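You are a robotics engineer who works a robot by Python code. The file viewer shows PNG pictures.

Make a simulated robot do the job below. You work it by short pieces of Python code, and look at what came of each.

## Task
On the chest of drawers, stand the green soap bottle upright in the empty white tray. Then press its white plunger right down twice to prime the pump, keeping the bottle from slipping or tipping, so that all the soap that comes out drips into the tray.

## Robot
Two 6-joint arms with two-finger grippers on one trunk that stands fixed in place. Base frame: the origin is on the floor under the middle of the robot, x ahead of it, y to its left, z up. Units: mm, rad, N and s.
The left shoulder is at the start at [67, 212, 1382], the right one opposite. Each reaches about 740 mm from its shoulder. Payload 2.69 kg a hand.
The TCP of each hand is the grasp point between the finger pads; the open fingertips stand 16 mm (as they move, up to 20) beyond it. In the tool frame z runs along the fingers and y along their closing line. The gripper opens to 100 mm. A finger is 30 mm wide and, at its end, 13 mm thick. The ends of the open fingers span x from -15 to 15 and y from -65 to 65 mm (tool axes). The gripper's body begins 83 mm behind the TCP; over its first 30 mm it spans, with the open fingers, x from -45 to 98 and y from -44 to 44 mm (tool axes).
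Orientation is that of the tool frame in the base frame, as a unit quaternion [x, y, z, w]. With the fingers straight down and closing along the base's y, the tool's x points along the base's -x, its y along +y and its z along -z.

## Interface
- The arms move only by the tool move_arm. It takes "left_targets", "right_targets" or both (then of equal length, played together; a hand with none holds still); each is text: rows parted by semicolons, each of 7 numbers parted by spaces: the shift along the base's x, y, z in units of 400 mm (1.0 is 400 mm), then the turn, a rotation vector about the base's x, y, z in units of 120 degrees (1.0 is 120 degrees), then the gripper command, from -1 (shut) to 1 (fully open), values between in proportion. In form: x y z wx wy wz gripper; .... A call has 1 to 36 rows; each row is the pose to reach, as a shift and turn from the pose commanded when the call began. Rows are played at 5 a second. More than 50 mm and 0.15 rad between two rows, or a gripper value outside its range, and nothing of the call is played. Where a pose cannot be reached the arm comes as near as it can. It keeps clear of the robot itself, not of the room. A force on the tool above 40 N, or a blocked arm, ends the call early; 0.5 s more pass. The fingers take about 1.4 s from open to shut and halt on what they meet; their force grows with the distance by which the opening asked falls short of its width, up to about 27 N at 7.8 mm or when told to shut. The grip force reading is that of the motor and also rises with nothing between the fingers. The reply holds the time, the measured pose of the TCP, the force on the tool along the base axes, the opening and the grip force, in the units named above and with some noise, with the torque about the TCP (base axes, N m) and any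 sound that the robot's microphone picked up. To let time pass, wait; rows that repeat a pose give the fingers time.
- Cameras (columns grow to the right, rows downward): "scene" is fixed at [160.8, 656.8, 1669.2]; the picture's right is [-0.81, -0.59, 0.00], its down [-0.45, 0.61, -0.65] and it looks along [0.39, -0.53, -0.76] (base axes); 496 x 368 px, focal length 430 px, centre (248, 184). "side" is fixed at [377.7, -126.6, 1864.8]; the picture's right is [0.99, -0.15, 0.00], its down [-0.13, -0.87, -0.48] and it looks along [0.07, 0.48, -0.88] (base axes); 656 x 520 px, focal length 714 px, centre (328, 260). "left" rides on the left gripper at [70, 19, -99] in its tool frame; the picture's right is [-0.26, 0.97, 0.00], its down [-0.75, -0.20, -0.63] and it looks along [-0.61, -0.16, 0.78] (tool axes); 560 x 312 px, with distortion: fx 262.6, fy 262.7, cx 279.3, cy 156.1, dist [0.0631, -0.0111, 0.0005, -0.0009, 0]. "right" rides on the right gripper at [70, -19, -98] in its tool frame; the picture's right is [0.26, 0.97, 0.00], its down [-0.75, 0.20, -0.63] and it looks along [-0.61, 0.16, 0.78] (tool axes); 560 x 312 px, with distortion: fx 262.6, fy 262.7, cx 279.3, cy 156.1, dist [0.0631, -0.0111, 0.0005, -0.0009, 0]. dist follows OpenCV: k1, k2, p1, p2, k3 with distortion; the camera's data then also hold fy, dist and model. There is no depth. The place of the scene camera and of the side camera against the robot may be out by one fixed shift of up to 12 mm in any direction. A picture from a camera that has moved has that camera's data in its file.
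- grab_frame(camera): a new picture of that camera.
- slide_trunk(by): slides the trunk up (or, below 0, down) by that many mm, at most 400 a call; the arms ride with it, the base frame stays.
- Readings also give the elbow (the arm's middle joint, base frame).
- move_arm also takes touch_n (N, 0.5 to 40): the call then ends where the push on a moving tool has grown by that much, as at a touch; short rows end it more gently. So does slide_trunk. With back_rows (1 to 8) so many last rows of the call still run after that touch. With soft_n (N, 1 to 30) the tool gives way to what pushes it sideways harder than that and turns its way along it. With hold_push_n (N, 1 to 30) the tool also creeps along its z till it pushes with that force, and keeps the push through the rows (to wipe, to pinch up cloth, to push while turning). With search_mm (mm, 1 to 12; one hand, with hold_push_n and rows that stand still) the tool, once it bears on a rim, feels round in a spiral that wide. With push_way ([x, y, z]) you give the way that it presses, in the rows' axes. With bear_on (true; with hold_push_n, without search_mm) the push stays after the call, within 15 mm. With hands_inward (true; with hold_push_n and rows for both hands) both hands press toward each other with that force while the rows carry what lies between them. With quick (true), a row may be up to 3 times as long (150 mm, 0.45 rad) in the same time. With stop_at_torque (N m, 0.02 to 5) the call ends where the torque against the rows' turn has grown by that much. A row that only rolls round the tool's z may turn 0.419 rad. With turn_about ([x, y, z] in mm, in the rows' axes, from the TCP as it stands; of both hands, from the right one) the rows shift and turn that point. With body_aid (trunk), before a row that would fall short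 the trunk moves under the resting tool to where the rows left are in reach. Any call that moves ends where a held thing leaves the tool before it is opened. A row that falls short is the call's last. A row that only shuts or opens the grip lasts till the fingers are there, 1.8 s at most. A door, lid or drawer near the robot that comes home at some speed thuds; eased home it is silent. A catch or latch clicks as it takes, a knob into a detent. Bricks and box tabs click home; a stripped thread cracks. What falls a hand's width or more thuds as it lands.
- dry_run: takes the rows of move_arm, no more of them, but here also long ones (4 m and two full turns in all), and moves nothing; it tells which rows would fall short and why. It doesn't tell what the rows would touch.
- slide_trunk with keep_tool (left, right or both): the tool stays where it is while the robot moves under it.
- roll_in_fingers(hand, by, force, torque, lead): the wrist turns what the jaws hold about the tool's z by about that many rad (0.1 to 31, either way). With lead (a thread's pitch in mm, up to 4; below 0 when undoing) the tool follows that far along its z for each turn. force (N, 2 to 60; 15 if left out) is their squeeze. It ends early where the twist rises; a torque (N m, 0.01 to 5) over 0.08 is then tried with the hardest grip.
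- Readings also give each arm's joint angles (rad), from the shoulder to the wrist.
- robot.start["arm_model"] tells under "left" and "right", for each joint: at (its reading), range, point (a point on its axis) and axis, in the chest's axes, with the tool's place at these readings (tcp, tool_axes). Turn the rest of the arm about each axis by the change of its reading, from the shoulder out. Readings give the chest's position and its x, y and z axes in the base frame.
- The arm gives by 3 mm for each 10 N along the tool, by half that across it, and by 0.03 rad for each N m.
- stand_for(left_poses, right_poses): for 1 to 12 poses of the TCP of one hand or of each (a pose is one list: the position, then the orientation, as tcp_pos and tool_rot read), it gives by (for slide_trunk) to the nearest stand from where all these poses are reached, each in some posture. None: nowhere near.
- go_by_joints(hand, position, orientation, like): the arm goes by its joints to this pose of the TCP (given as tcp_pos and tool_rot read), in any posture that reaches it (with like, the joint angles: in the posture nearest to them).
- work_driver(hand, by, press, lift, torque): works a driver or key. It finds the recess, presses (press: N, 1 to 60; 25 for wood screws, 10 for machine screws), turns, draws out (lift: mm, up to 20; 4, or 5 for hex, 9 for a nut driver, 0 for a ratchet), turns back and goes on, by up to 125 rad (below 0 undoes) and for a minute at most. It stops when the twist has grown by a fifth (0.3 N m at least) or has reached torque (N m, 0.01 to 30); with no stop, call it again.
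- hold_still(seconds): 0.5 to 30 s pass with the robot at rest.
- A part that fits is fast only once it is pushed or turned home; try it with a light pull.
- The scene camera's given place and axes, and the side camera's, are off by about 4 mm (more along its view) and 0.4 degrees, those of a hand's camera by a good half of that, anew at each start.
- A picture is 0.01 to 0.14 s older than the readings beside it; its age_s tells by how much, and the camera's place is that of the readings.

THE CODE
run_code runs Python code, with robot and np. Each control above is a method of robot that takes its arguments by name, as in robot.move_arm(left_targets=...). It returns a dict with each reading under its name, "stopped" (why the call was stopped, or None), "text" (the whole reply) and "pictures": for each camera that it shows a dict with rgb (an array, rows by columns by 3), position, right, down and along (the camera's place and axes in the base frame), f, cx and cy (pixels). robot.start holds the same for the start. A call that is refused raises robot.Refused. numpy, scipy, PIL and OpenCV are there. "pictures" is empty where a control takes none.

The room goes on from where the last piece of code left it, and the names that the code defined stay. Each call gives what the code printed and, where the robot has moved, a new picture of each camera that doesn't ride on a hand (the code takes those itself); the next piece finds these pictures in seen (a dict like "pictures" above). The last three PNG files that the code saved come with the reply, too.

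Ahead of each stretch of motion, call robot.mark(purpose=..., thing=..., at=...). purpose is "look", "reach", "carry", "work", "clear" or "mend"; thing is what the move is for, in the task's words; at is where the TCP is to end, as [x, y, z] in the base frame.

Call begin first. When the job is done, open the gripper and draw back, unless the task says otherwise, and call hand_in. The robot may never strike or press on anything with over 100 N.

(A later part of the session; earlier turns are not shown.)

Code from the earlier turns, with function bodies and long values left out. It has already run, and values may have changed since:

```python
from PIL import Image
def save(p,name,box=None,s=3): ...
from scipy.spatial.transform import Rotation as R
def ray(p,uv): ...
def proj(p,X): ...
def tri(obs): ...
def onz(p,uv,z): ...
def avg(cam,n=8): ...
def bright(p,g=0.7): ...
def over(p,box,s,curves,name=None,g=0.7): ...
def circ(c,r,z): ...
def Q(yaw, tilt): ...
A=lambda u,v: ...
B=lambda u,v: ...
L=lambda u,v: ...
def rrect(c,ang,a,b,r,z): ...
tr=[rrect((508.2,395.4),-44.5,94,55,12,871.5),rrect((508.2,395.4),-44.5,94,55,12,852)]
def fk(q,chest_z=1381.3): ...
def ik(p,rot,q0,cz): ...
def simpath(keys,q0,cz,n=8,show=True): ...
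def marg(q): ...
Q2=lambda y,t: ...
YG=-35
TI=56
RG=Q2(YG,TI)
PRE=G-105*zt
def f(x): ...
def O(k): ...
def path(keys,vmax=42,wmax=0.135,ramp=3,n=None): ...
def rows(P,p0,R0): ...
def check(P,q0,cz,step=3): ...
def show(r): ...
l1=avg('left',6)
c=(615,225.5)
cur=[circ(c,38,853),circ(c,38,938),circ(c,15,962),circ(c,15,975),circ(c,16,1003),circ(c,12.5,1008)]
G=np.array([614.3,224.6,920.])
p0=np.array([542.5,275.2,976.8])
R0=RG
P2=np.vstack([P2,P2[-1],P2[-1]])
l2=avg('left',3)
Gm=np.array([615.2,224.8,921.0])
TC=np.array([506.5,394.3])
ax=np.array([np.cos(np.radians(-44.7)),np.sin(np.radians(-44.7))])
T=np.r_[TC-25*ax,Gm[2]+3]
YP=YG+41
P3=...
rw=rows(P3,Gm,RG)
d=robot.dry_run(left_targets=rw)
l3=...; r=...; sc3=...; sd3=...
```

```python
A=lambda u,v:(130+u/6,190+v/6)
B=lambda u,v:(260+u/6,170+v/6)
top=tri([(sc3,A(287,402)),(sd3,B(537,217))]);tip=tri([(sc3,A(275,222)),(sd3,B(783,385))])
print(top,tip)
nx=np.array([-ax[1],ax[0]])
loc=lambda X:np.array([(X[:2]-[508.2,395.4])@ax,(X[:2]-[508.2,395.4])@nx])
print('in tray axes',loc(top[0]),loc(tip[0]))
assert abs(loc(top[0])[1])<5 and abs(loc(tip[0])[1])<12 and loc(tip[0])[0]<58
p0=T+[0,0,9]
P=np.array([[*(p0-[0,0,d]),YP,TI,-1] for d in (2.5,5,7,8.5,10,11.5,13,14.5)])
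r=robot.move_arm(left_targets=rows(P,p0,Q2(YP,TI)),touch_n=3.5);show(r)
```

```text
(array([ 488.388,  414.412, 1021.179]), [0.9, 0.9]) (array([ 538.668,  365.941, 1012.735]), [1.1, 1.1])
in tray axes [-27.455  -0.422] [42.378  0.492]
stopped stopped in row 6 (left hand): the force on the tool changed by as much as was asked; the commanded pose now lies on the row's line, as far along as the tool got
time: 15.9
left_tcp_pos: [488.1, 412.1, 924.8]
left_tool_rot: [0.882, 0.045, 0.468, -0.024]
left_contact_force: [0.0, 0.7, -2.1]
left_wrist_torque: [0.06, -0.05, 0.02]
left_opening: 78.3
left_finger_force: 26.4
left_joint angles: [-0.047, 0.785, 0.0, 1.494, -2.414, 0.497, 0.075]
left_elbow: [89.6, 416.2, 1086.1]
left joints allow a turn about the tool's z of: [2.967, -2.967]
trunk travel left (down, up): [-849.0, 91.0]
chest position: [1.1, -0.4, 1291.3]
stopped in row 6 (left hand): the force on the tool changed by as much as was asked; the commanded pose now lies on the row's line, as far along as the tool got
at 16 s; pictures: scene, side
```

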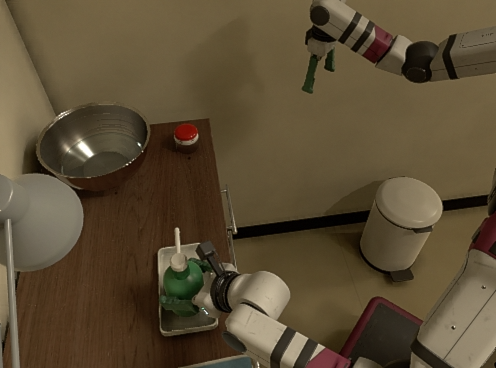

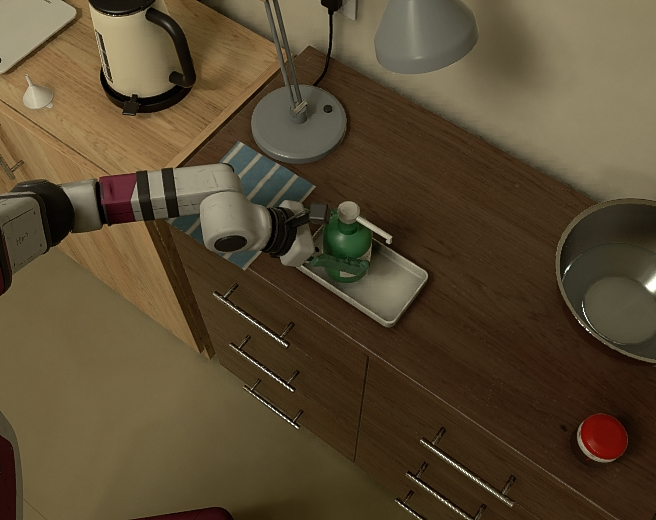

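```python
Tm=np.array([488.4,412.0,924.6]);zp=Q2(YP,TI).apply([0,0,1])
BC=np.array([488.2,412.4])
def clear(k,op):
    pts=[]
    for sy in(-1,1):
        for y in(op/2,op/2+7,op/2+15):
            for x in np.linspace(-15,15,5):
                for z in np.linspace(-83,20,22): pts.append([x,sy*y,z])
    for x in np.linspace(-45,98,20):
        for y in np.linspace(-44,44,10): pts.append([x,y,-83])
    X=O(k).apply(pts)+k[:3];rr=np.linalg.norm(X[:,:2]-BC,axis=1)
    cyl=lambda r_,z1:np.hypot(np.maximum(rr-r_,0),np.maximum(X[:,2]-z1,0)).min()
    t=np.clip((X[:,:2]-BC)@ax,0,73);sp=np.linalg.norm(X-np.c_[BC+t[:,None]*ax,np.full(len(t),1003)],axis=1).min()-6
    return np.round([cyl(39.5,950),cyl(17,1013),sp])
HOV=np.array([*BC,1046.])
T1=Tm-[0,0,0.5]
P4=path([[*T1,YP,TI,1],[*(T1-58*zp+[0,0,12]),YP,TI-2,1],[BC[0]-52,BC[1]-2,1030,YP-10,36,0.6],[BC[0]-22,BC[1],1050,-28,14,-1],[*HOV,-45,0,-1]],vmax=30,wmax=0.12)
for k in P4: print(k.round(1),clear(k,50*(k[5]+1)),clear(k,100))
check(P4,r['left_joint angles'],1291.3)
op=np.array([[*T1,YP,TI,1,0]]*2)
rw=rows(P4,T1,Q2(YP,TI));print(robot.dry_run(left_targets=rw)['text'])
```

```text
[480.5 411.1 929.3   6.   56.    1.    0. ] [10. 29. 42.] [10. 29. 42.]
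[464.9 409.3 940.1   6.   55.7   1.    0. ] [10. 32. 61.] [10. 32. 61.]
[444.2 407.2 959.6   6.   54.6   1.    0. ] [16. 36. 57.] [16. 36. 57.]
[438.6 407.5 987.1   4.8  51.    1.    0. ] [29. 37. 48.] [29. 38. 49.]
[ 437.1  408.7 1008.1    1.8   45.2    0.8    0. ] [42. 34. 45.] [44. 38. 49.]
[ 436.4  409.8 1023.2   -1.6   39.6    0.7    0. ] [54. 31. 44.] [56. 37. 49.]
[ 436.5  410.6 1032.4   -5.4   34.2    0.5    0. ] [61. 27. 41.] [64. 36. 50.]
[ 440.1  411.2 1038.8   -9.8   29.4    0.2    0. ] [66. 21. 35.] [69. 34. 48.]
[ 446.4  411.7 1043.9  -14.7   25.    -0.3    0. ] [70. 18. 29.] [72. 32. 46.]
[ 454.1  412.1 1047.5  -19.7   20.8   -0.7    0. ] [73. 18. 27.] [75. 31. 44.]
[ 461.8  412.4 1049.6  -24.8   16.7   -0.9    0. ] [76. 17. 26.] [77. 31. 44.]
[ 468.5  412.4 1050.   -29.8   12.5   -1.     0. ] [77. 16. 24.] [78. 30. 44.]
[ 474.9  412.4 1049.6  -34.8    8.2   -1.     0. ] [78. 16. 22.] [78. 31. 45.]
[ 481.5  412.4 1048.5  -39.9    4.1   -1.     0. ] [77. 15. 20.] [78. 33. 46.]
[ 486.   412.4 1047.   -43.3    1.4   -1.     0. ] [77. 14. 18.] [77. 34. 48.]
[ 488.2  412.4 1046.   -45.    -0.    -1.     0. ] [76. 13. 17.] [77. 35. 49.]
0 [480.5 411.1 929.3   6.   56.    1.    0. ] q [-0.07  0.8   0.    1.54 -2.44  0.51  0.12] e 0.0 m 0.43 dq 0.05 elb [  78.  419. 1090.] wr [ 312.  393. 1044.]
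3 [438.6 407.5 987.1   4.8  51.    1.    0. ] q [-0.18  1.1   0.    1.85 -2.41  0.69  0.45] e 0.0 m 0.45 dq 0.13 elb [  56.  468. 1159.] wr [ 280.  394. 1116.]
6 [ 436.5  410.6 1032.4   -5.4   34.2    0.5    0. ] q [-0.02  1.27  0.    1.74 -1.91  1.    0.07] e 0.0 m 0.78 dq 0.14 elb [  93.  487. 1206.] wr [ 322.  421. 1202.]
9 [ 454.1  412.1 1047.5  -19.7   20.8   -0.7    0. ] q [ 0.29  1.14  0.    1.48 -1.89  1.47 -0.33] e 0.0 m 0.54 dq 0.15 elb [ 156.  469. 1188.] wr [ 385.  437. 1239.]
12 [ 474.9  412.4 1049.6  -34.8    8.2   -1.     0. ] q [ 0.57  0.99  0.    1.23 -2.14  1.81 -0.7 ] e 0.0 m 0.2 dq 0.12 elb [ 223.  436. 1183.] wr [ 451.  429. 1253.]
15 [ 488.2  412.4 1046.   -45.    -0.    -1.     0. ] q [ 0.71  0.89  0.    1.1  -2.37  1.93 -0.95] e 0.0 m 0.07 dq 0.04 elb [ 258.  412. 1186.] wr [ 488.  412. 1251.]
every row is in reach
at 16 s; pictures: scene, side
```

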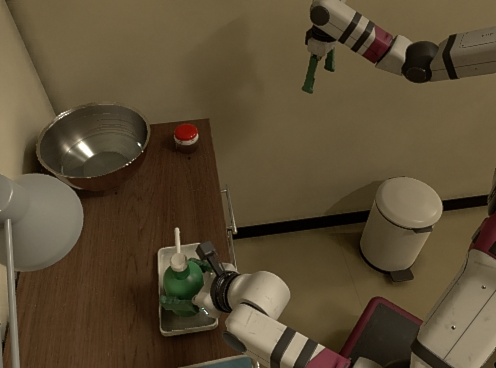

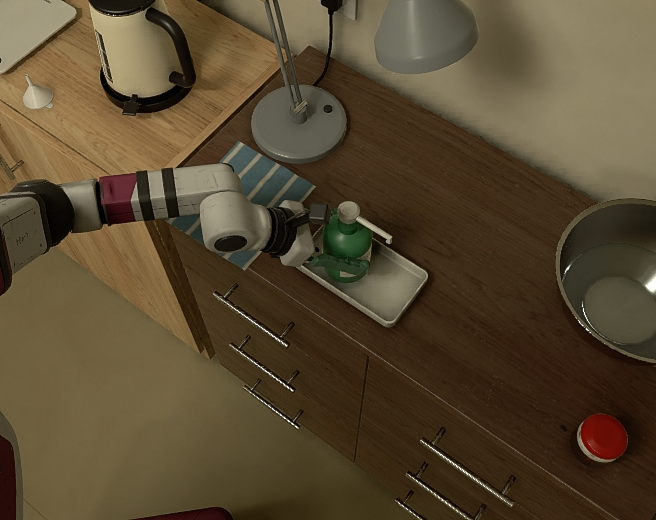

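```python
robot.mark(purpose='clear',thing='green soap bottle',at=[float(x) for x in T1])
r=robot.move_arm(left_targets='0 0 0 0 0 0 1');print(r['left_opening'],r['left_tcp_pos'],r['stopped'])
if r['left_opening']>95:
    robot.mark(purpose='reach',thing='white plunger',at=[float(x) for x in HOV])
    r=robot.move_arm(left_targets=rw);show(r)
l4=avg('left',5);sc4=avg('scene',6);sd4=avg('side',6)
cur=[circ(BC,39.5,856),circ(BC,39.5,942),circ(BC,16,1007),circ(BC,12.5,1012)]
over(l4,(0,0,560,312),2.5,cur,'a.png');over(sc4,(110,170,260,350),6,[],'b.png');over(sd4,(260,130,460,350),5,[],'c.png')
```

```text
100.1 [488.2, 412.2, 924.5] None
stopped None
time: 20.8
left_tcp_pos: [486.9, 412.6, 1046.8]
left_tool_rot: [0.924, -0.383, -0.002, 0.001]
left_contact_force: [-0.3, 0.0, -0.1]
left_wrist_torque: [0.0, -0.01, 0.02]
left_opening: 0.0
left_finger_force: 25.3
left_joint angles: [0.705, 0.892, 0.0, 1.105, -2.37, 1.937, -0.949]
left_elbow: [257.3, 413.0, 1188.8]
left joints allow a turn about the tool's z of: [1.92, -3.84]
trunk travel left (down, up): [-849.0, 91.0]
chest position: [0.2, -0.1, 1292.3]
at 21 s; pictures: scene, side, a.png, b.png, c.png
```

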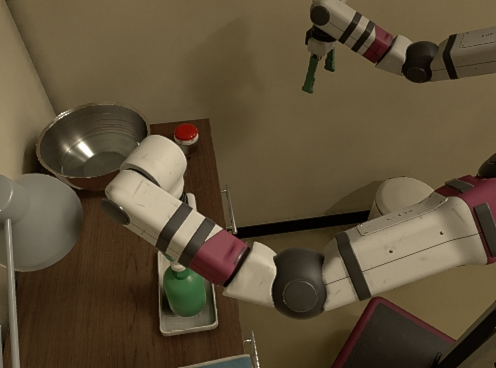

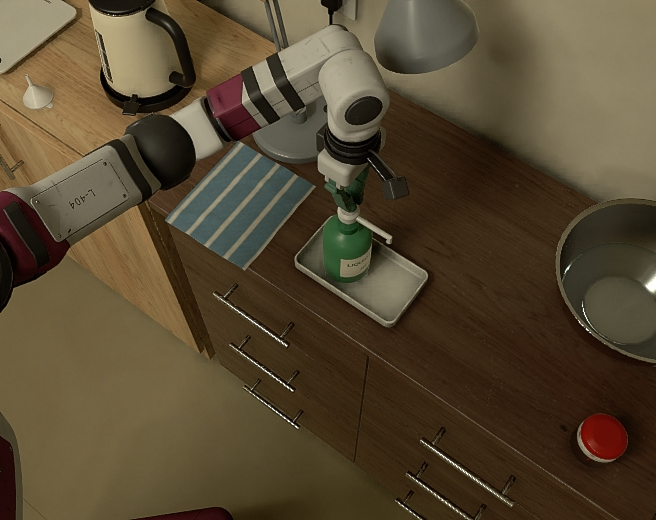

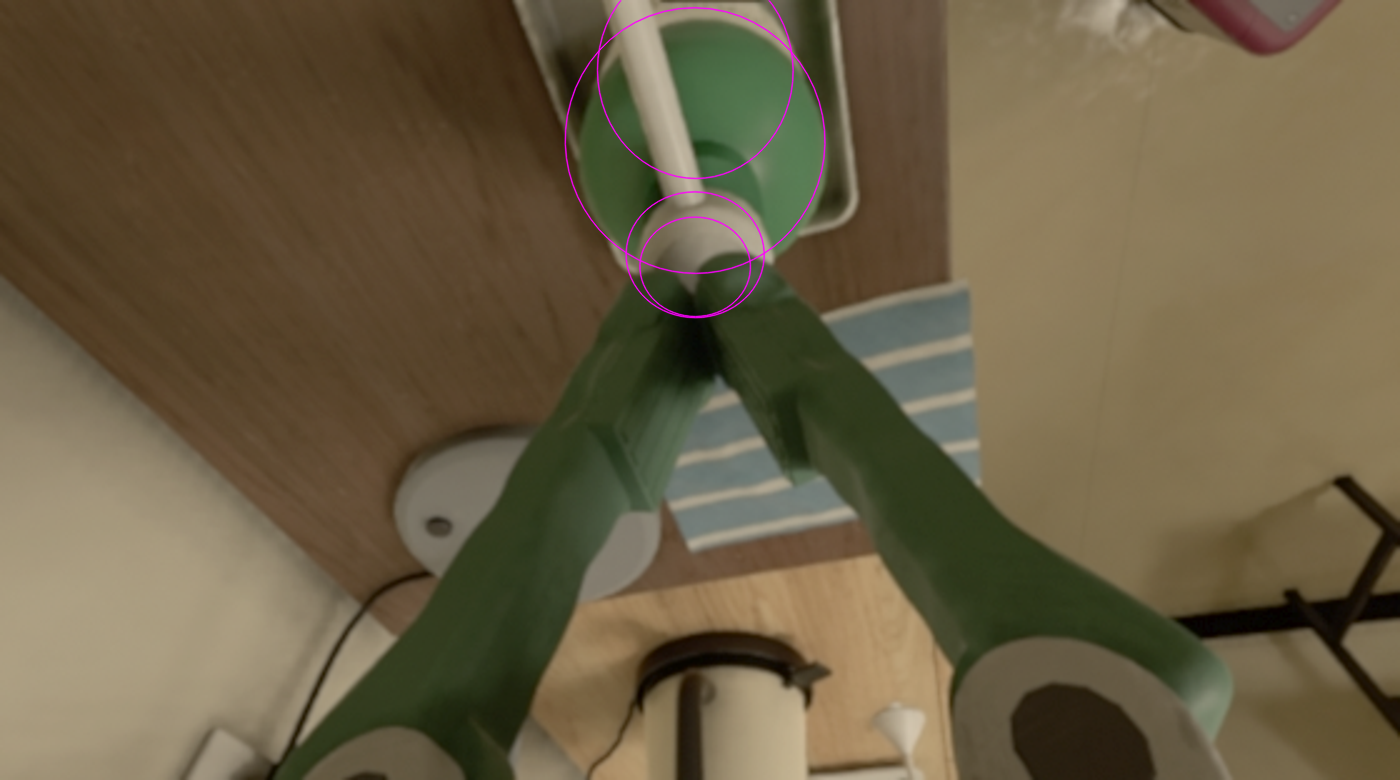

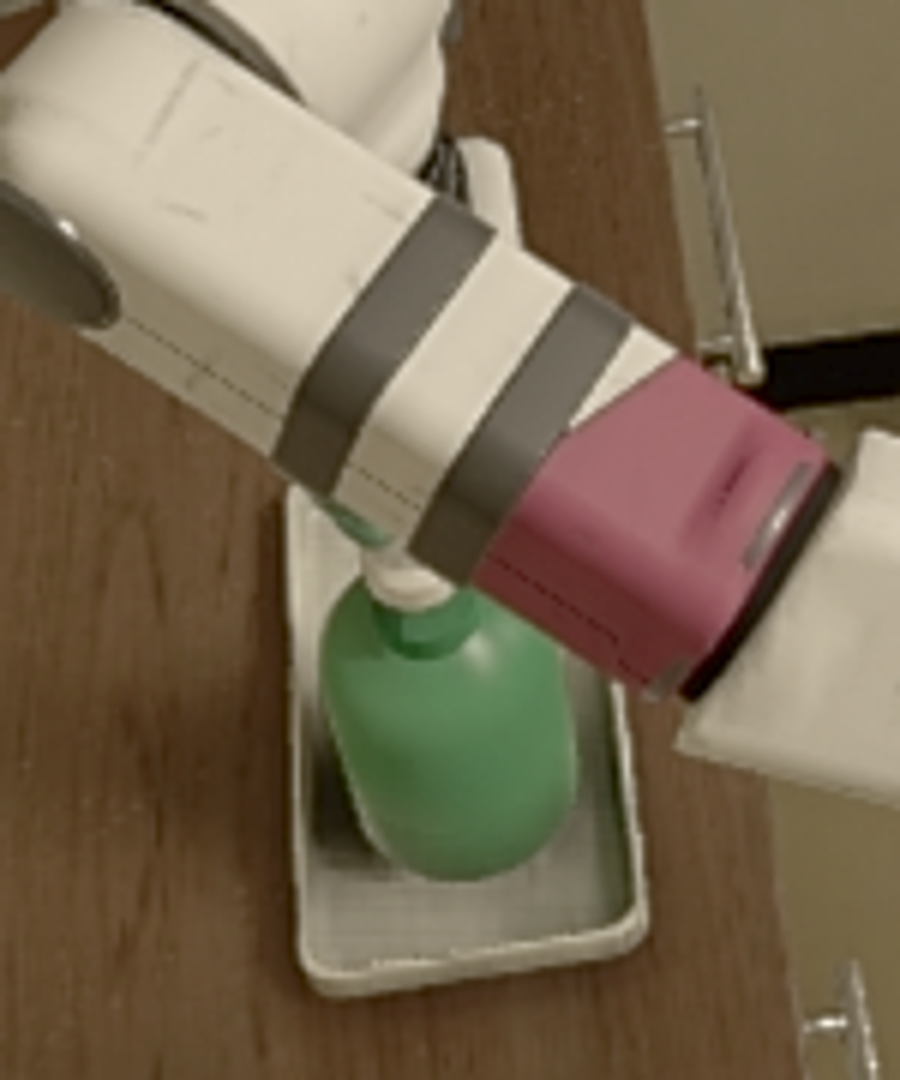

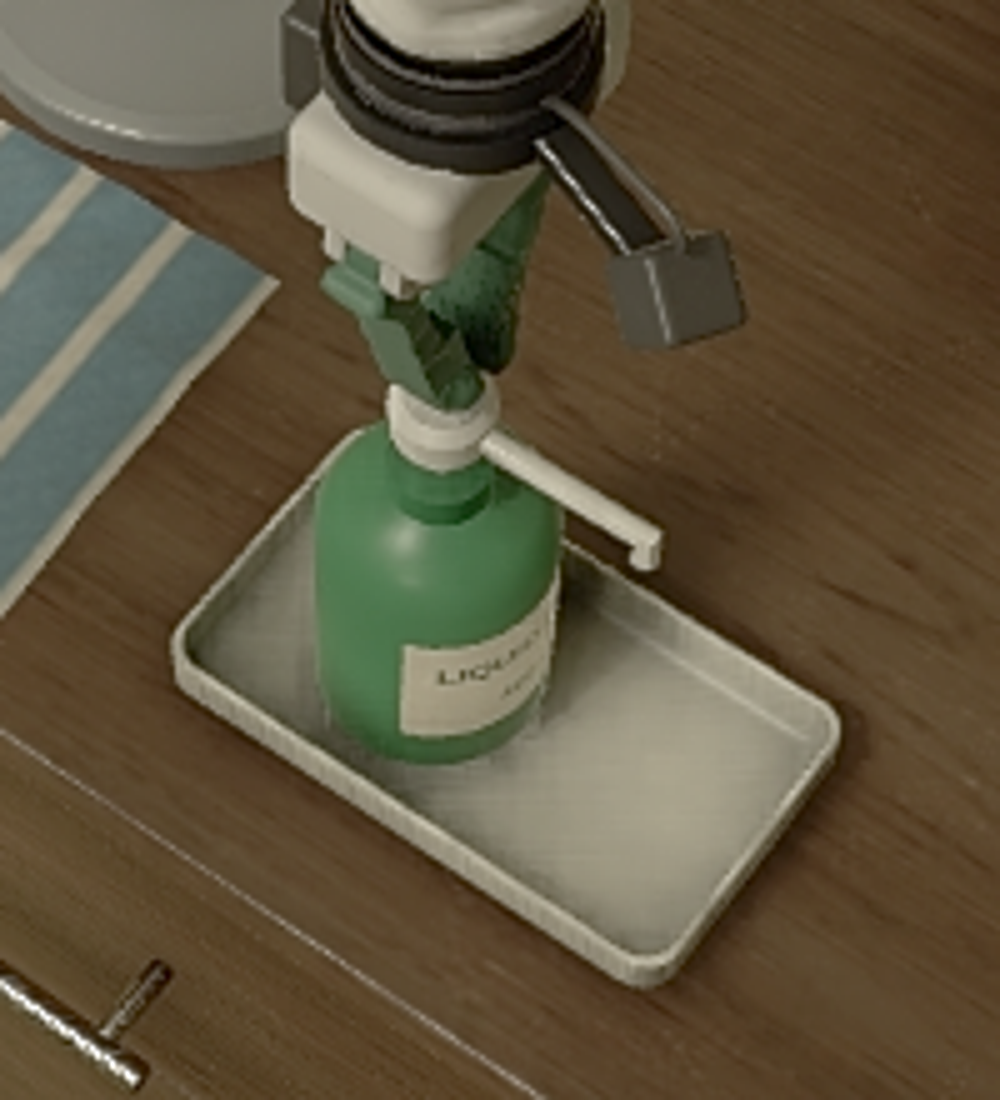

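```python
pt=np.array(r['left_tcp_pos']);Rt=R.from_quat(r['left_tool_rot'])
print(Rt.inv().apply(l4['position']-pt), Rt.inv().apply(l4['right']))
for p_,t_,q_ in [(l1,[542.3,274.9,977.0],[0.843,-0.265,0.447,0.141]),(l2,[615.5,224.6,921.8],[0.843,-0.267,0.446,0.14]),(l3,[488.3,411.8,932.8],[0.882,0.046,0.468,-0.024])]:
    print(R.from_quat(q_).inv().apply(p_['position']-t_))
tl=lambda X:Rt.apply(X)+pt
cv=[tl([[15,0,-40],[15,0,20],[-15,0,20],[-15,0,-40]]),tl([[15,-13,20],[15,13,20]])]
c2=pt[:2]
over(l4,(215,40,345,200),7,cv+[circ(c2,16,1007),circ(c2,15,966)],'a.png',0.6)
c3=(488.3,411.8)
over(l3,(0,0,560,312),2.5,[circ(c3,39.5,950),circ(c3,39.5,865),circ(c3,15,974),circ(c3,15,987),circ(c3,15,1004),circ(c3,16,1015)],'b.png')
over(sd4,(320,170,400,250),12,cv+[circ(c2,16,1007)],'c.png')
```

```text
[ 70.573  18.683 -98.545] [-0.258  0.966 -0.001]
[  70.113   16.821 -100.273]
[ 68.718  17.723 -99.887]
[ 71.343  17.448 -99.906]
at 21 s; pictures: a.png, b.png, c.png
```

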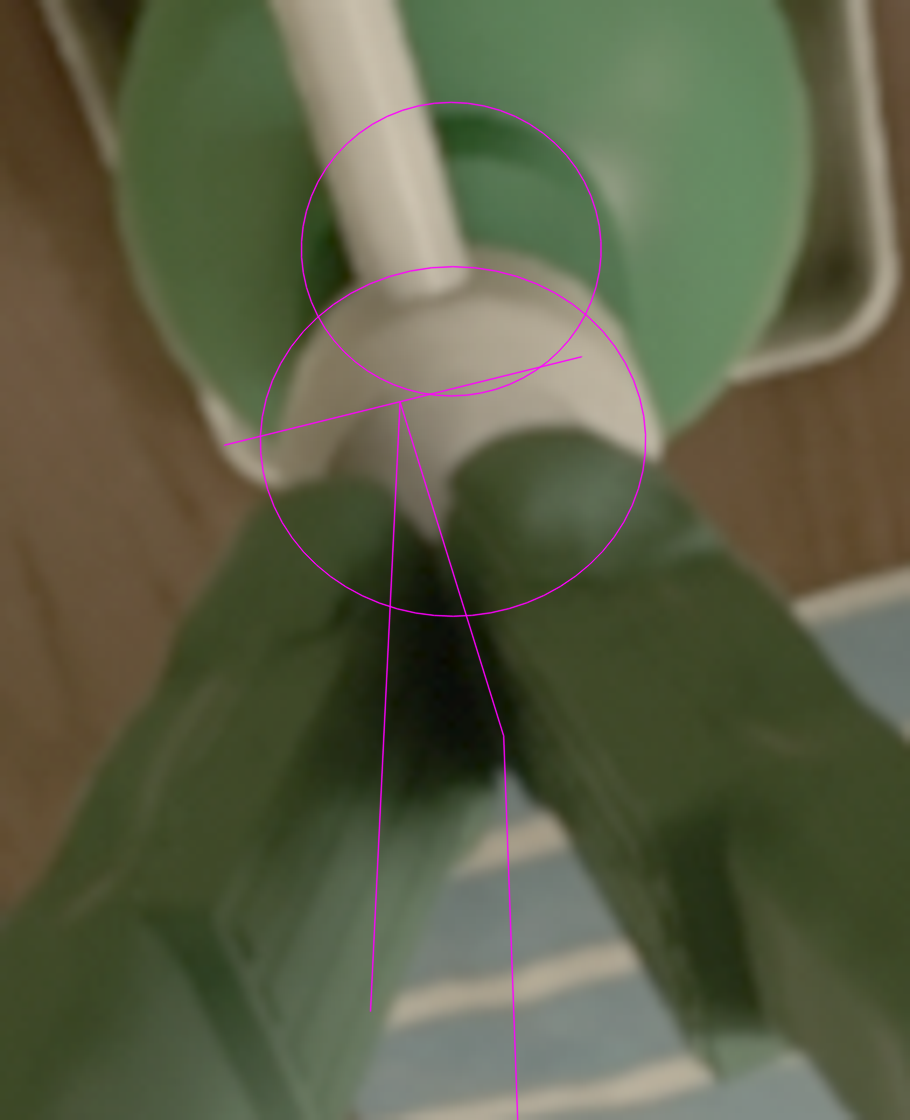

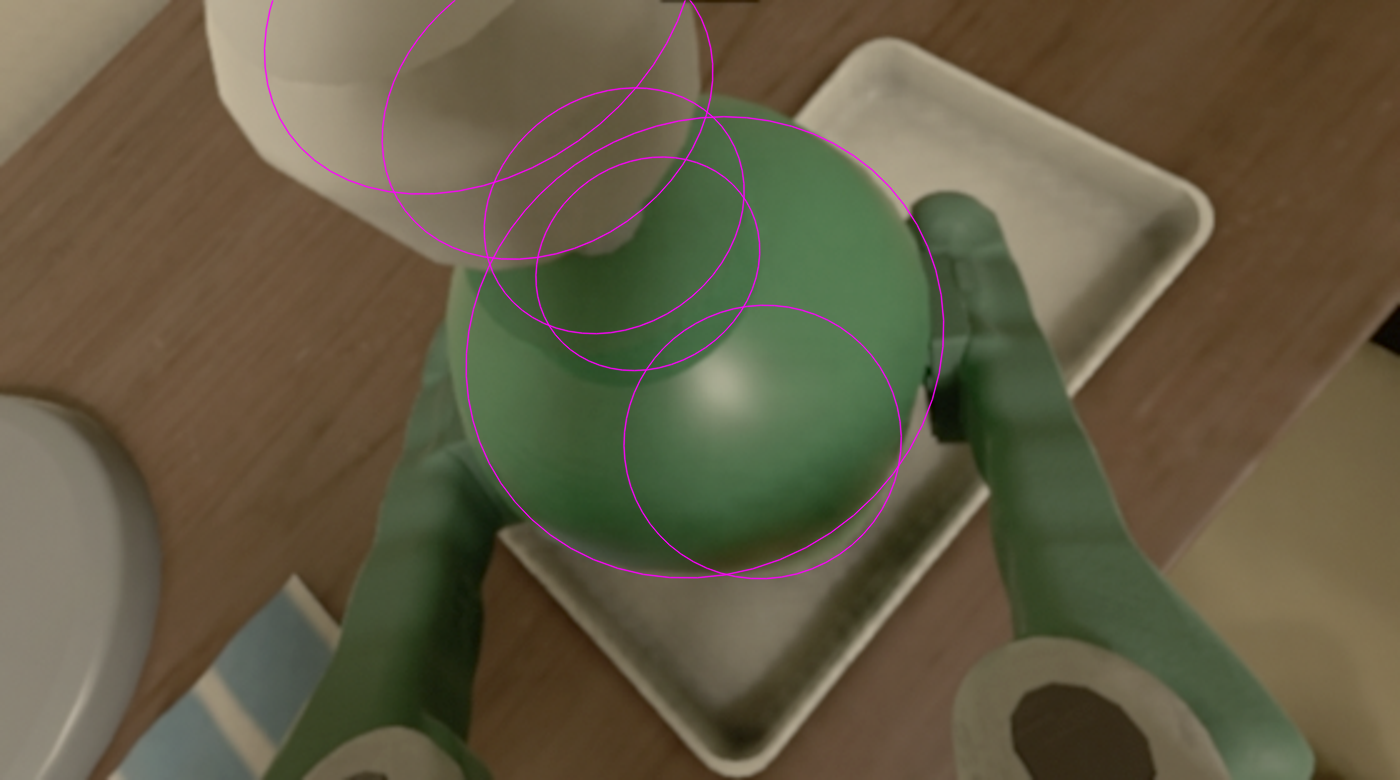

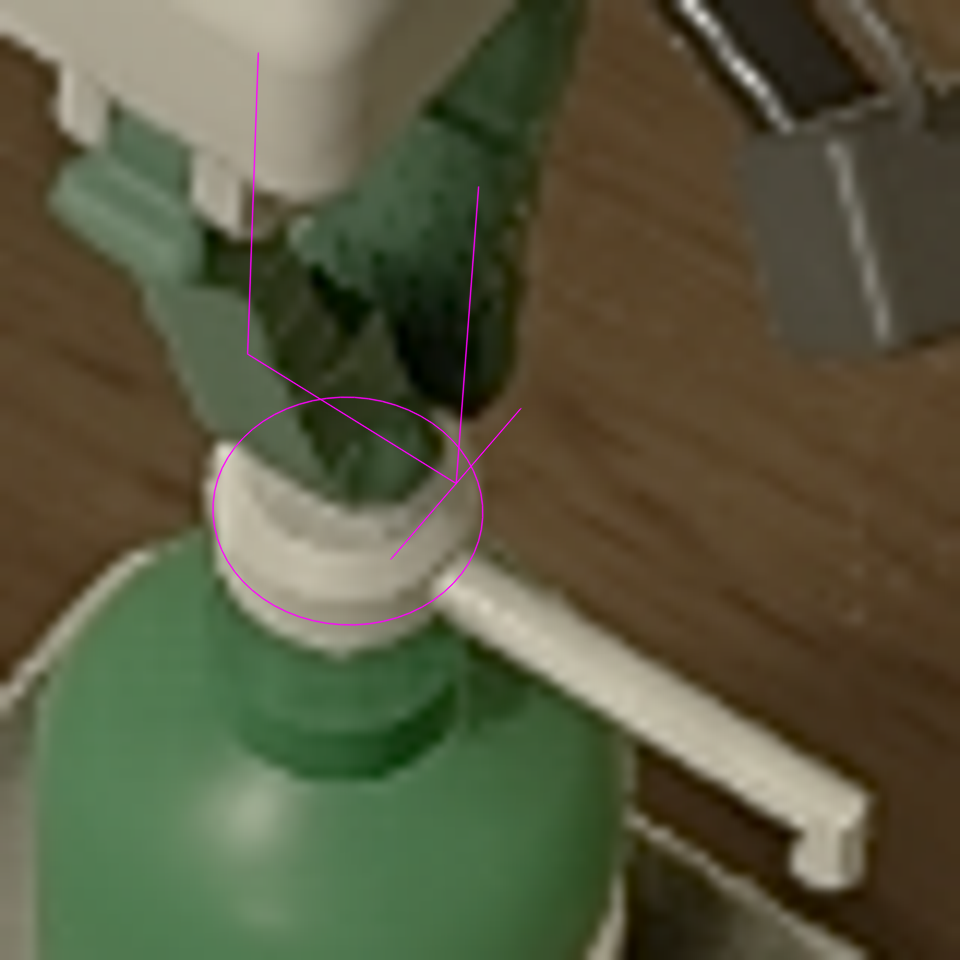

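```python
def zrows(dzs,dx=0,dy=0):
    return '; '.join(f'{dx/400:.5f} {dy/400:.5f} {d/400:.5f} 0 0 0 -1' for d in dzs)
robot.mark(purpose='work',thing='white plunger',at=[486.5,412.2,1013.])
r=robot.move_arm(left_targets=zrows([-5,-10,-14,-18,-22,-26,-30,-33],-0.8,-0.3));show(r)
zc=-33
l5=avg('left',2);sd5=avg('side',4)
over(l5,(130,0,430,220),4,[],'a.png');over(sd5,(290,170,440,335),7,[],'b.png')
```

```text
stopped None
time: 22.9
left_tcp_pos: [486.2, 412.4, 1018.2]
left_tool_rot: [0.924, -0.382, 0.001, -0.002]
left_contact_force: [0.4, 1.1, 11.0]
left_wrist_torque: [0.04, 0.03, 0.0]
left_opening: 0.0
left_finger_force: 22.1
left_joint angles: [0.663, 0.86, 0.0, 1.08, -2.395, 1.866, -0.965]
left_elbow: [251.6, 408.5, 1172.3]
left joints allow a turn about the tool's z of: [1.92, -3.84]
trunk travel left (down, up): [-849.0, 91.0]
chest position: [-1.5, -0.9, 1291.9]
at 23 s; pictures: scene, side, a.png, b.png
```

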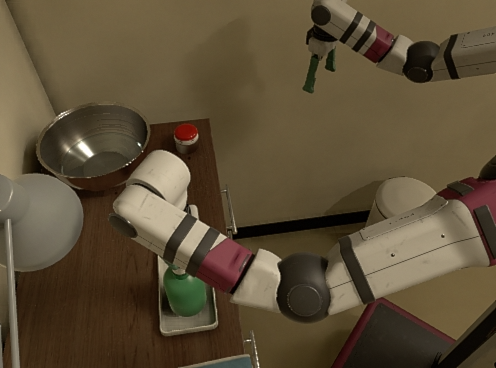

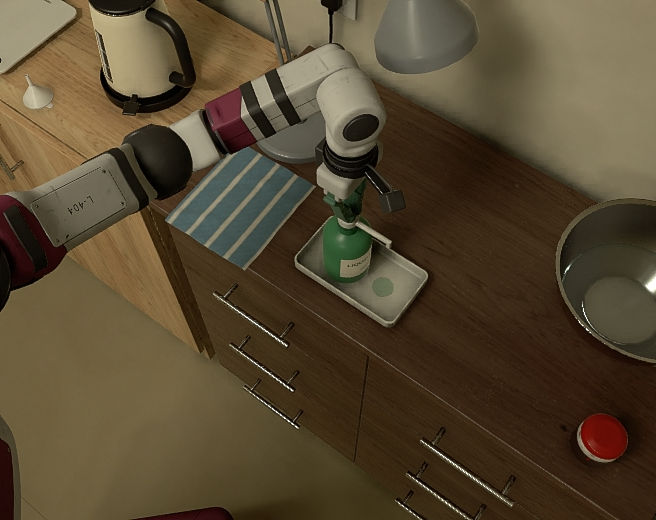

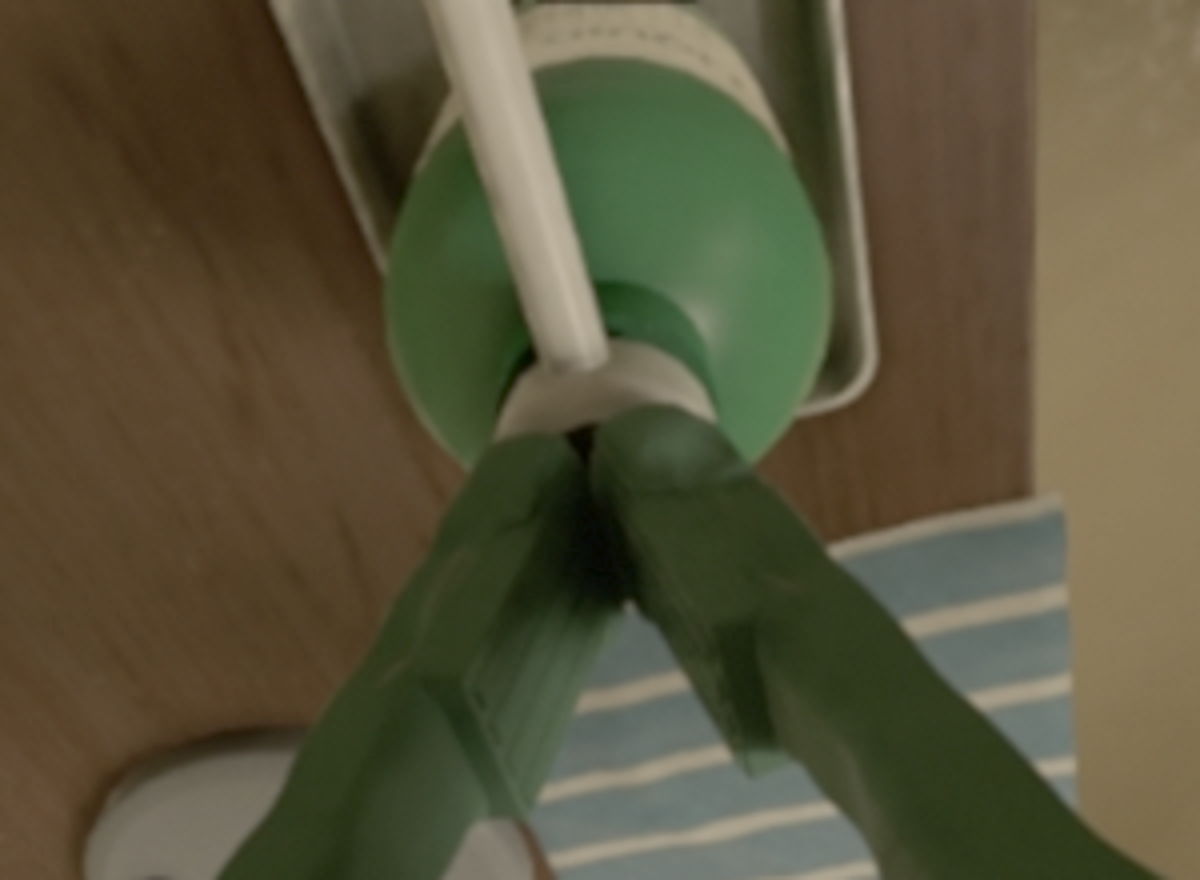

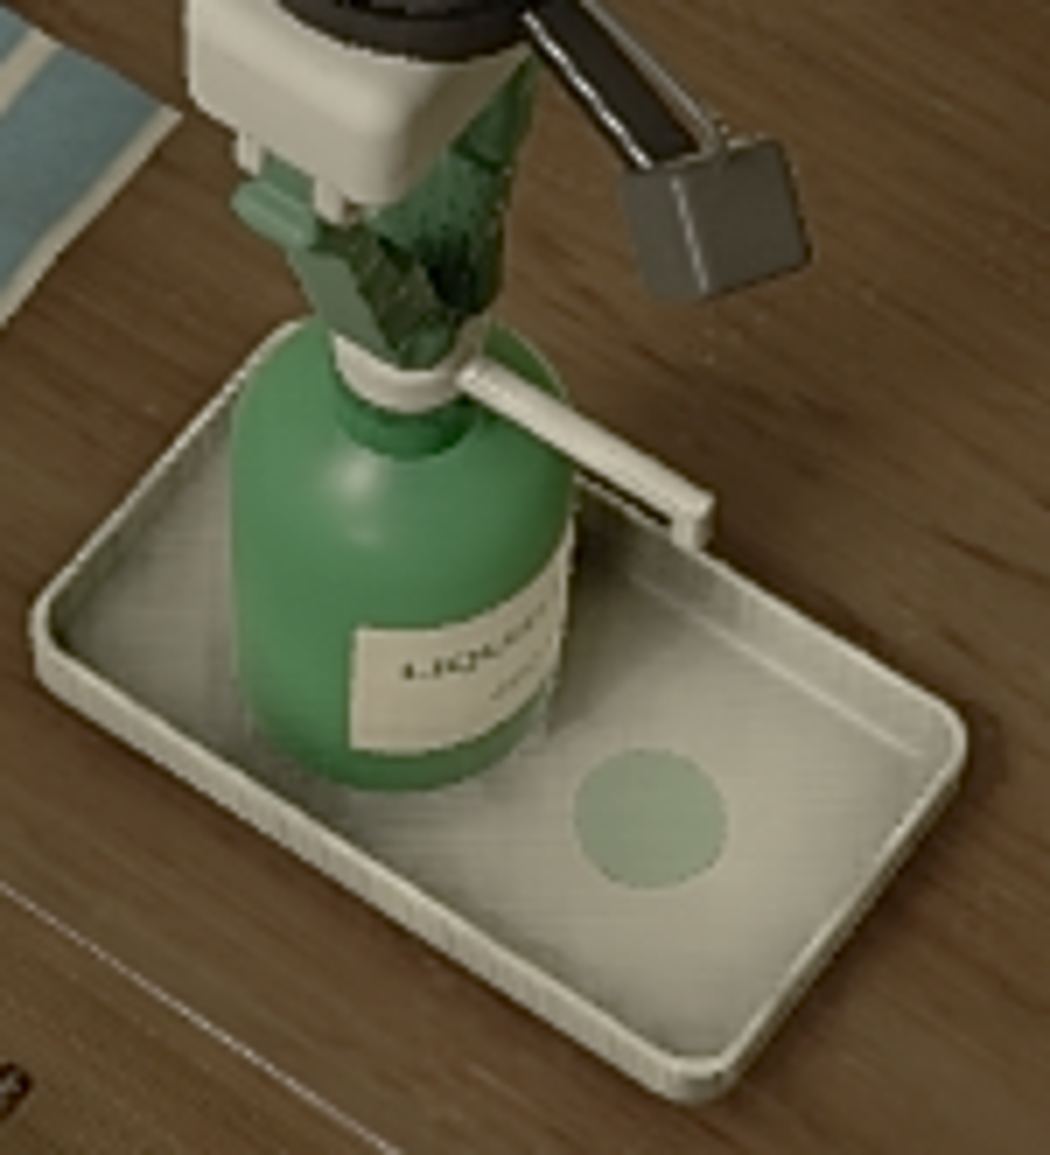

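```python
robot.mark(purpose='work',thing='white plunger',at=[486.3,412.3,1012.])
r=robot.move_arm(left_targets=zrows([-3.5,-6.5]));show(r);zc-=6.5
l6=avg('left',2);sd6=avg('side',4)
ims=[over(p,(325,190,405,260),7,[]) for p in(sd4,sd5,sd6)]
Image.fromarray(np.hstack(ims)).save('b.png')
over(l6,(130,0,430,220),4,[],'a.png')
```

```text
stopped None
time: 24.1
left_tcp_pos: [486.5, 412.8, 1017.3]
left_tool_rot: [0.924, -0.382, 0.003, -0.005]
left_contact_force: [0.5, 3.1, 19.6]
left_wrist_torque: [0.07, 0.01, 0.03]
left_opening: 0.0
left_finger_force: 22.2
left_joint angles: [0.66, 0.857, 0.0, 1.077, -2.398, 1.855, -0.967]
left_elbow: [251.4, 408.8, 1172.8]
left joints allow a turn about the tool's z of: [1.92, -3.84]
trunk travel left (down, up): [-849.0, 91.0]
chest position: [-2.8, -2.3, 1291.7]
at 24 s; pictures: scene, side, b.png, a.png
```

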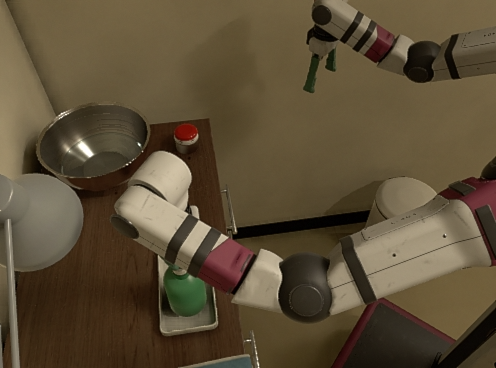

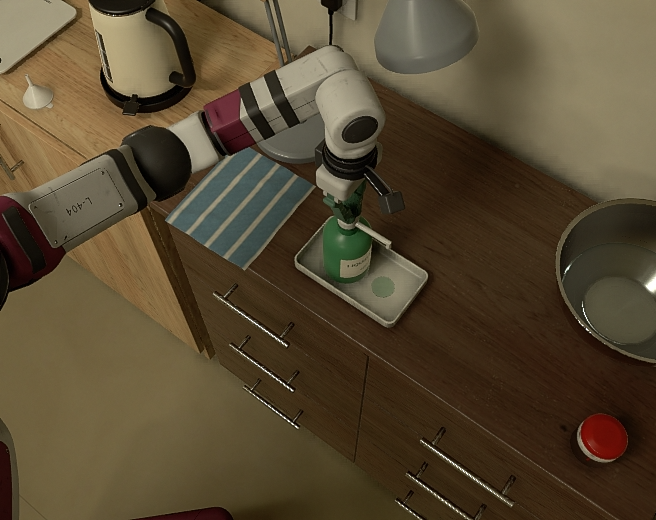

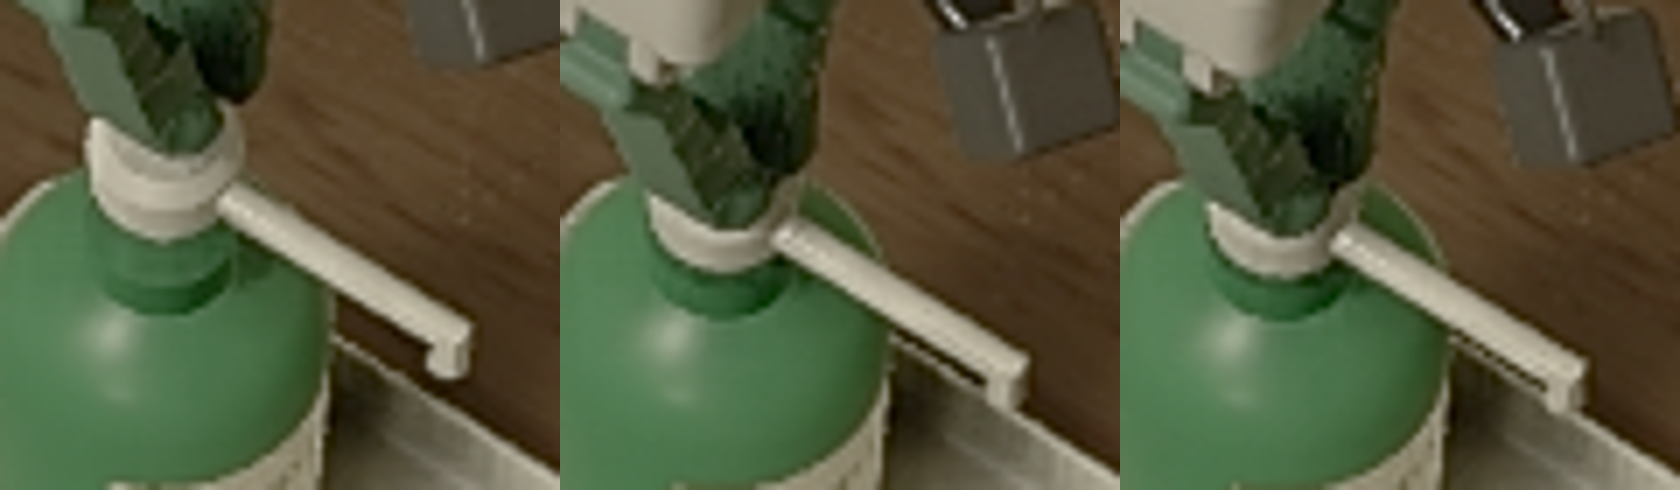

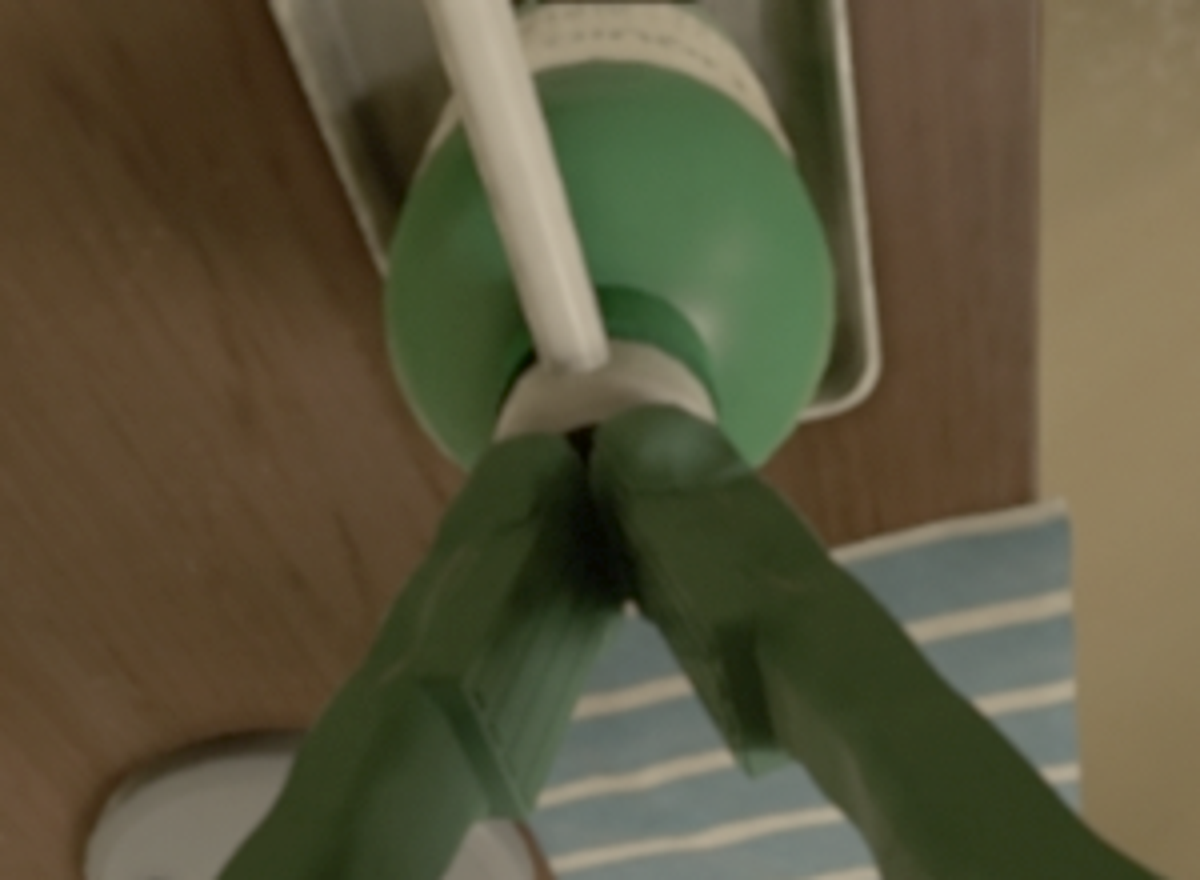

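```python
robot.mark(purpose='work',thing='white plunger',at=[486.3,412.3,1037.])
r=robot.move_arm(left_targets=zrows([5,12,19,25,30]));show(r);zc+=30
l7=avg('left',2);sd7=avg('side',4)
ims=[over(p,(325,190,405,290),7,[]) for p in(sd4,sd7)]
Image.fromarray(np.hstack(ims)).save('b.png')
over(l7,(130,0,430,220),4,[],'a.png')
def spout(p):
    g=p['rgb'][212:240,368:384].astype(float).mean(2);w=np.clip(g-110,0,None)
    return (w.sum(1)@np.arange(28))/w.sum()
print([round(spout(p),2) for p in(sd4,sd5,sd6,sd7)])
```

```text
stopped None
time: 25.8
left_tcp_pos: [487.5, 412.9, 1037.6]
left_tool_rot: [0.924, -0.382, 0.0, -0.001]
left_contact_force: [-0.6, 0.7, 0.4]
left_wrist_torque: [0.01, 0.0, 0.02]
left_opening: 0.0
left_finger_force: 26.1
left_joint angles: [0.688, 0.883, 0.0, 1.103, -2.374, 1.915, -0.949]
left_elbow: [256.8, 412.5, 1183.7]
left joints allow a turn about the tool's z of: [1.92, -3.84]
trunk travel left (down, up): [-849.0, 91.0]
chest position: [0.8, -0.0, 1292.1]
[np.float64(17.49), np.float64(22.13), np.float64(22.66), np.float64(17.87)]
at 26 s; pictures: scene, side, b.png, a.png
```

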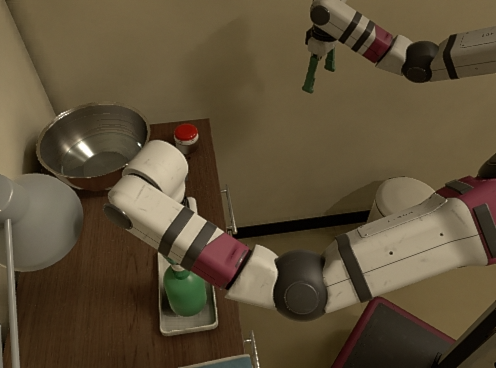

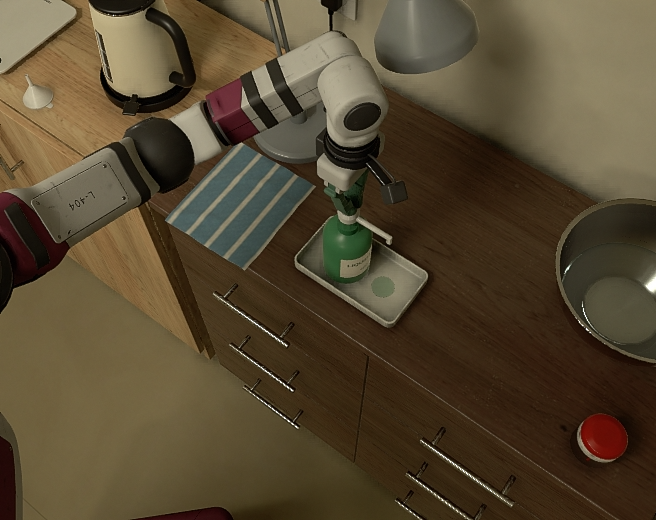

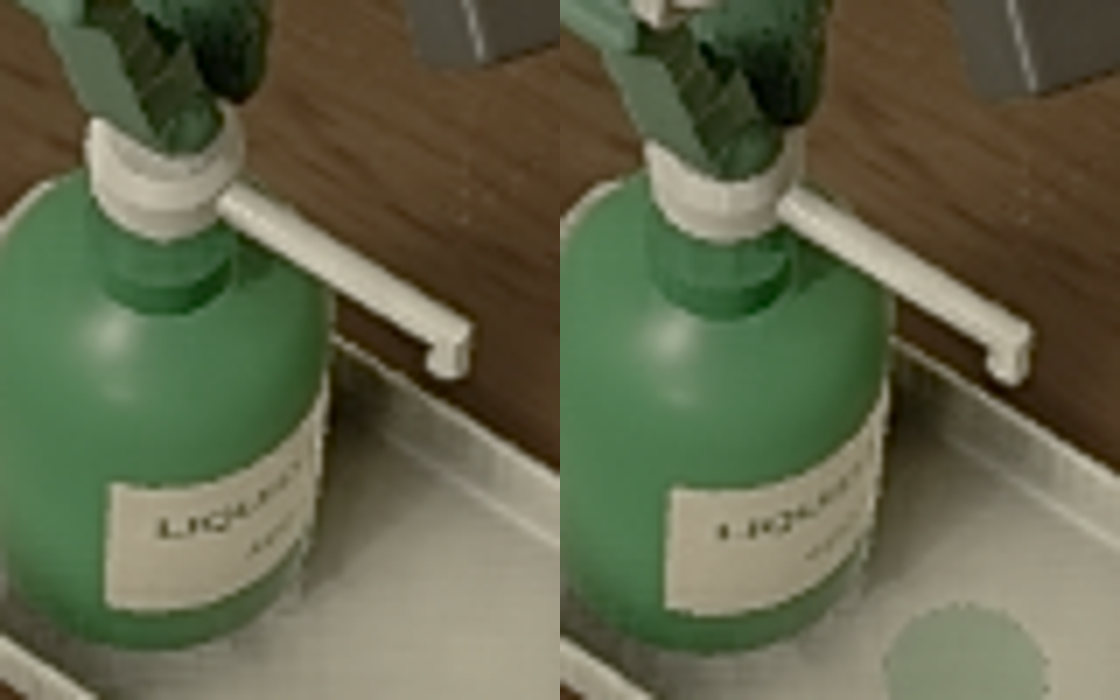

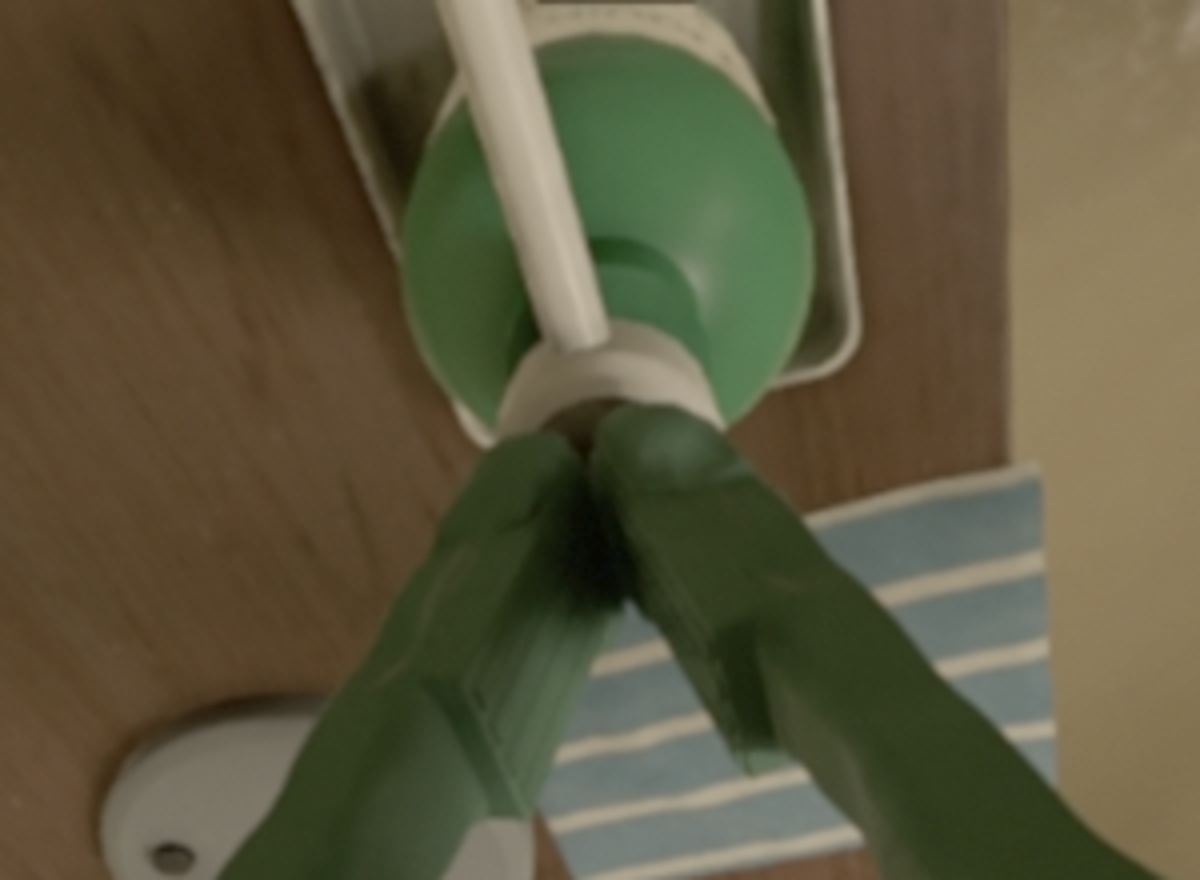

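```python
robot.mark(purpose='work',thing='white plunger',at=[486.5,412.6,1017.])
st=[(-0.3,-0.3,-4),(-0.3,-0.3,-8),(-0.3,-0.1,-12),(-0.3,0,-16),(-0.3,0.1,-20),(-0.3,0.3,-24),(-0.2,0.6,-27.5),(-0.1,0.9,-30.5)]
r=robot.move_arm(left_targets='; '.join(f'{x/400:.5f} {y/400:.5f} {z/400:.5f} 0 0 0 -1' for x,y,z in st));show(r);zc-=30.5
l8=avg('left',2);sd8=avg('side',4)
ims=[over(p,(315,190,415,305),7,[]) for p in(sd6,sd8)]
Image.fromarray(np.hstack(ims)).save('b.png')
print([round(spout(p),2) for p in(sd4,sd5,sd6,sd7,sd8)])
```

```text
stopped None
time: 27.6
left_tcp_pos: [485.5, 411.0, 1016.7]
left_tool_rot: [0.924, -0.383, 0.003, -0.003]
left_contact_force: [1.3, 1.6, 18.6]
left_wrist_torque: [0.06, -0.04, 0.03]
left_opening: 0.0
left_finger_force: 22.2
left_joint angles: [0.66, 0.859, 0.0, 1.073, -2.396, 1.854, -0.97]
left_elbow: [253.8, 409.2, 1172.1]
left joints allow a turn about the tool's z of: [1.92, -3.84]
trunk travel left (down, up): [-849.0, 91.0]
chest position: [-2.5, -1.9, 1291.8]
[np.float64(17.49), np.float64(22.13), np.float64(22.66), np.float64(17.87), np.float64(22.62)]
at 28 s; pictures: scene, side, b.png
```

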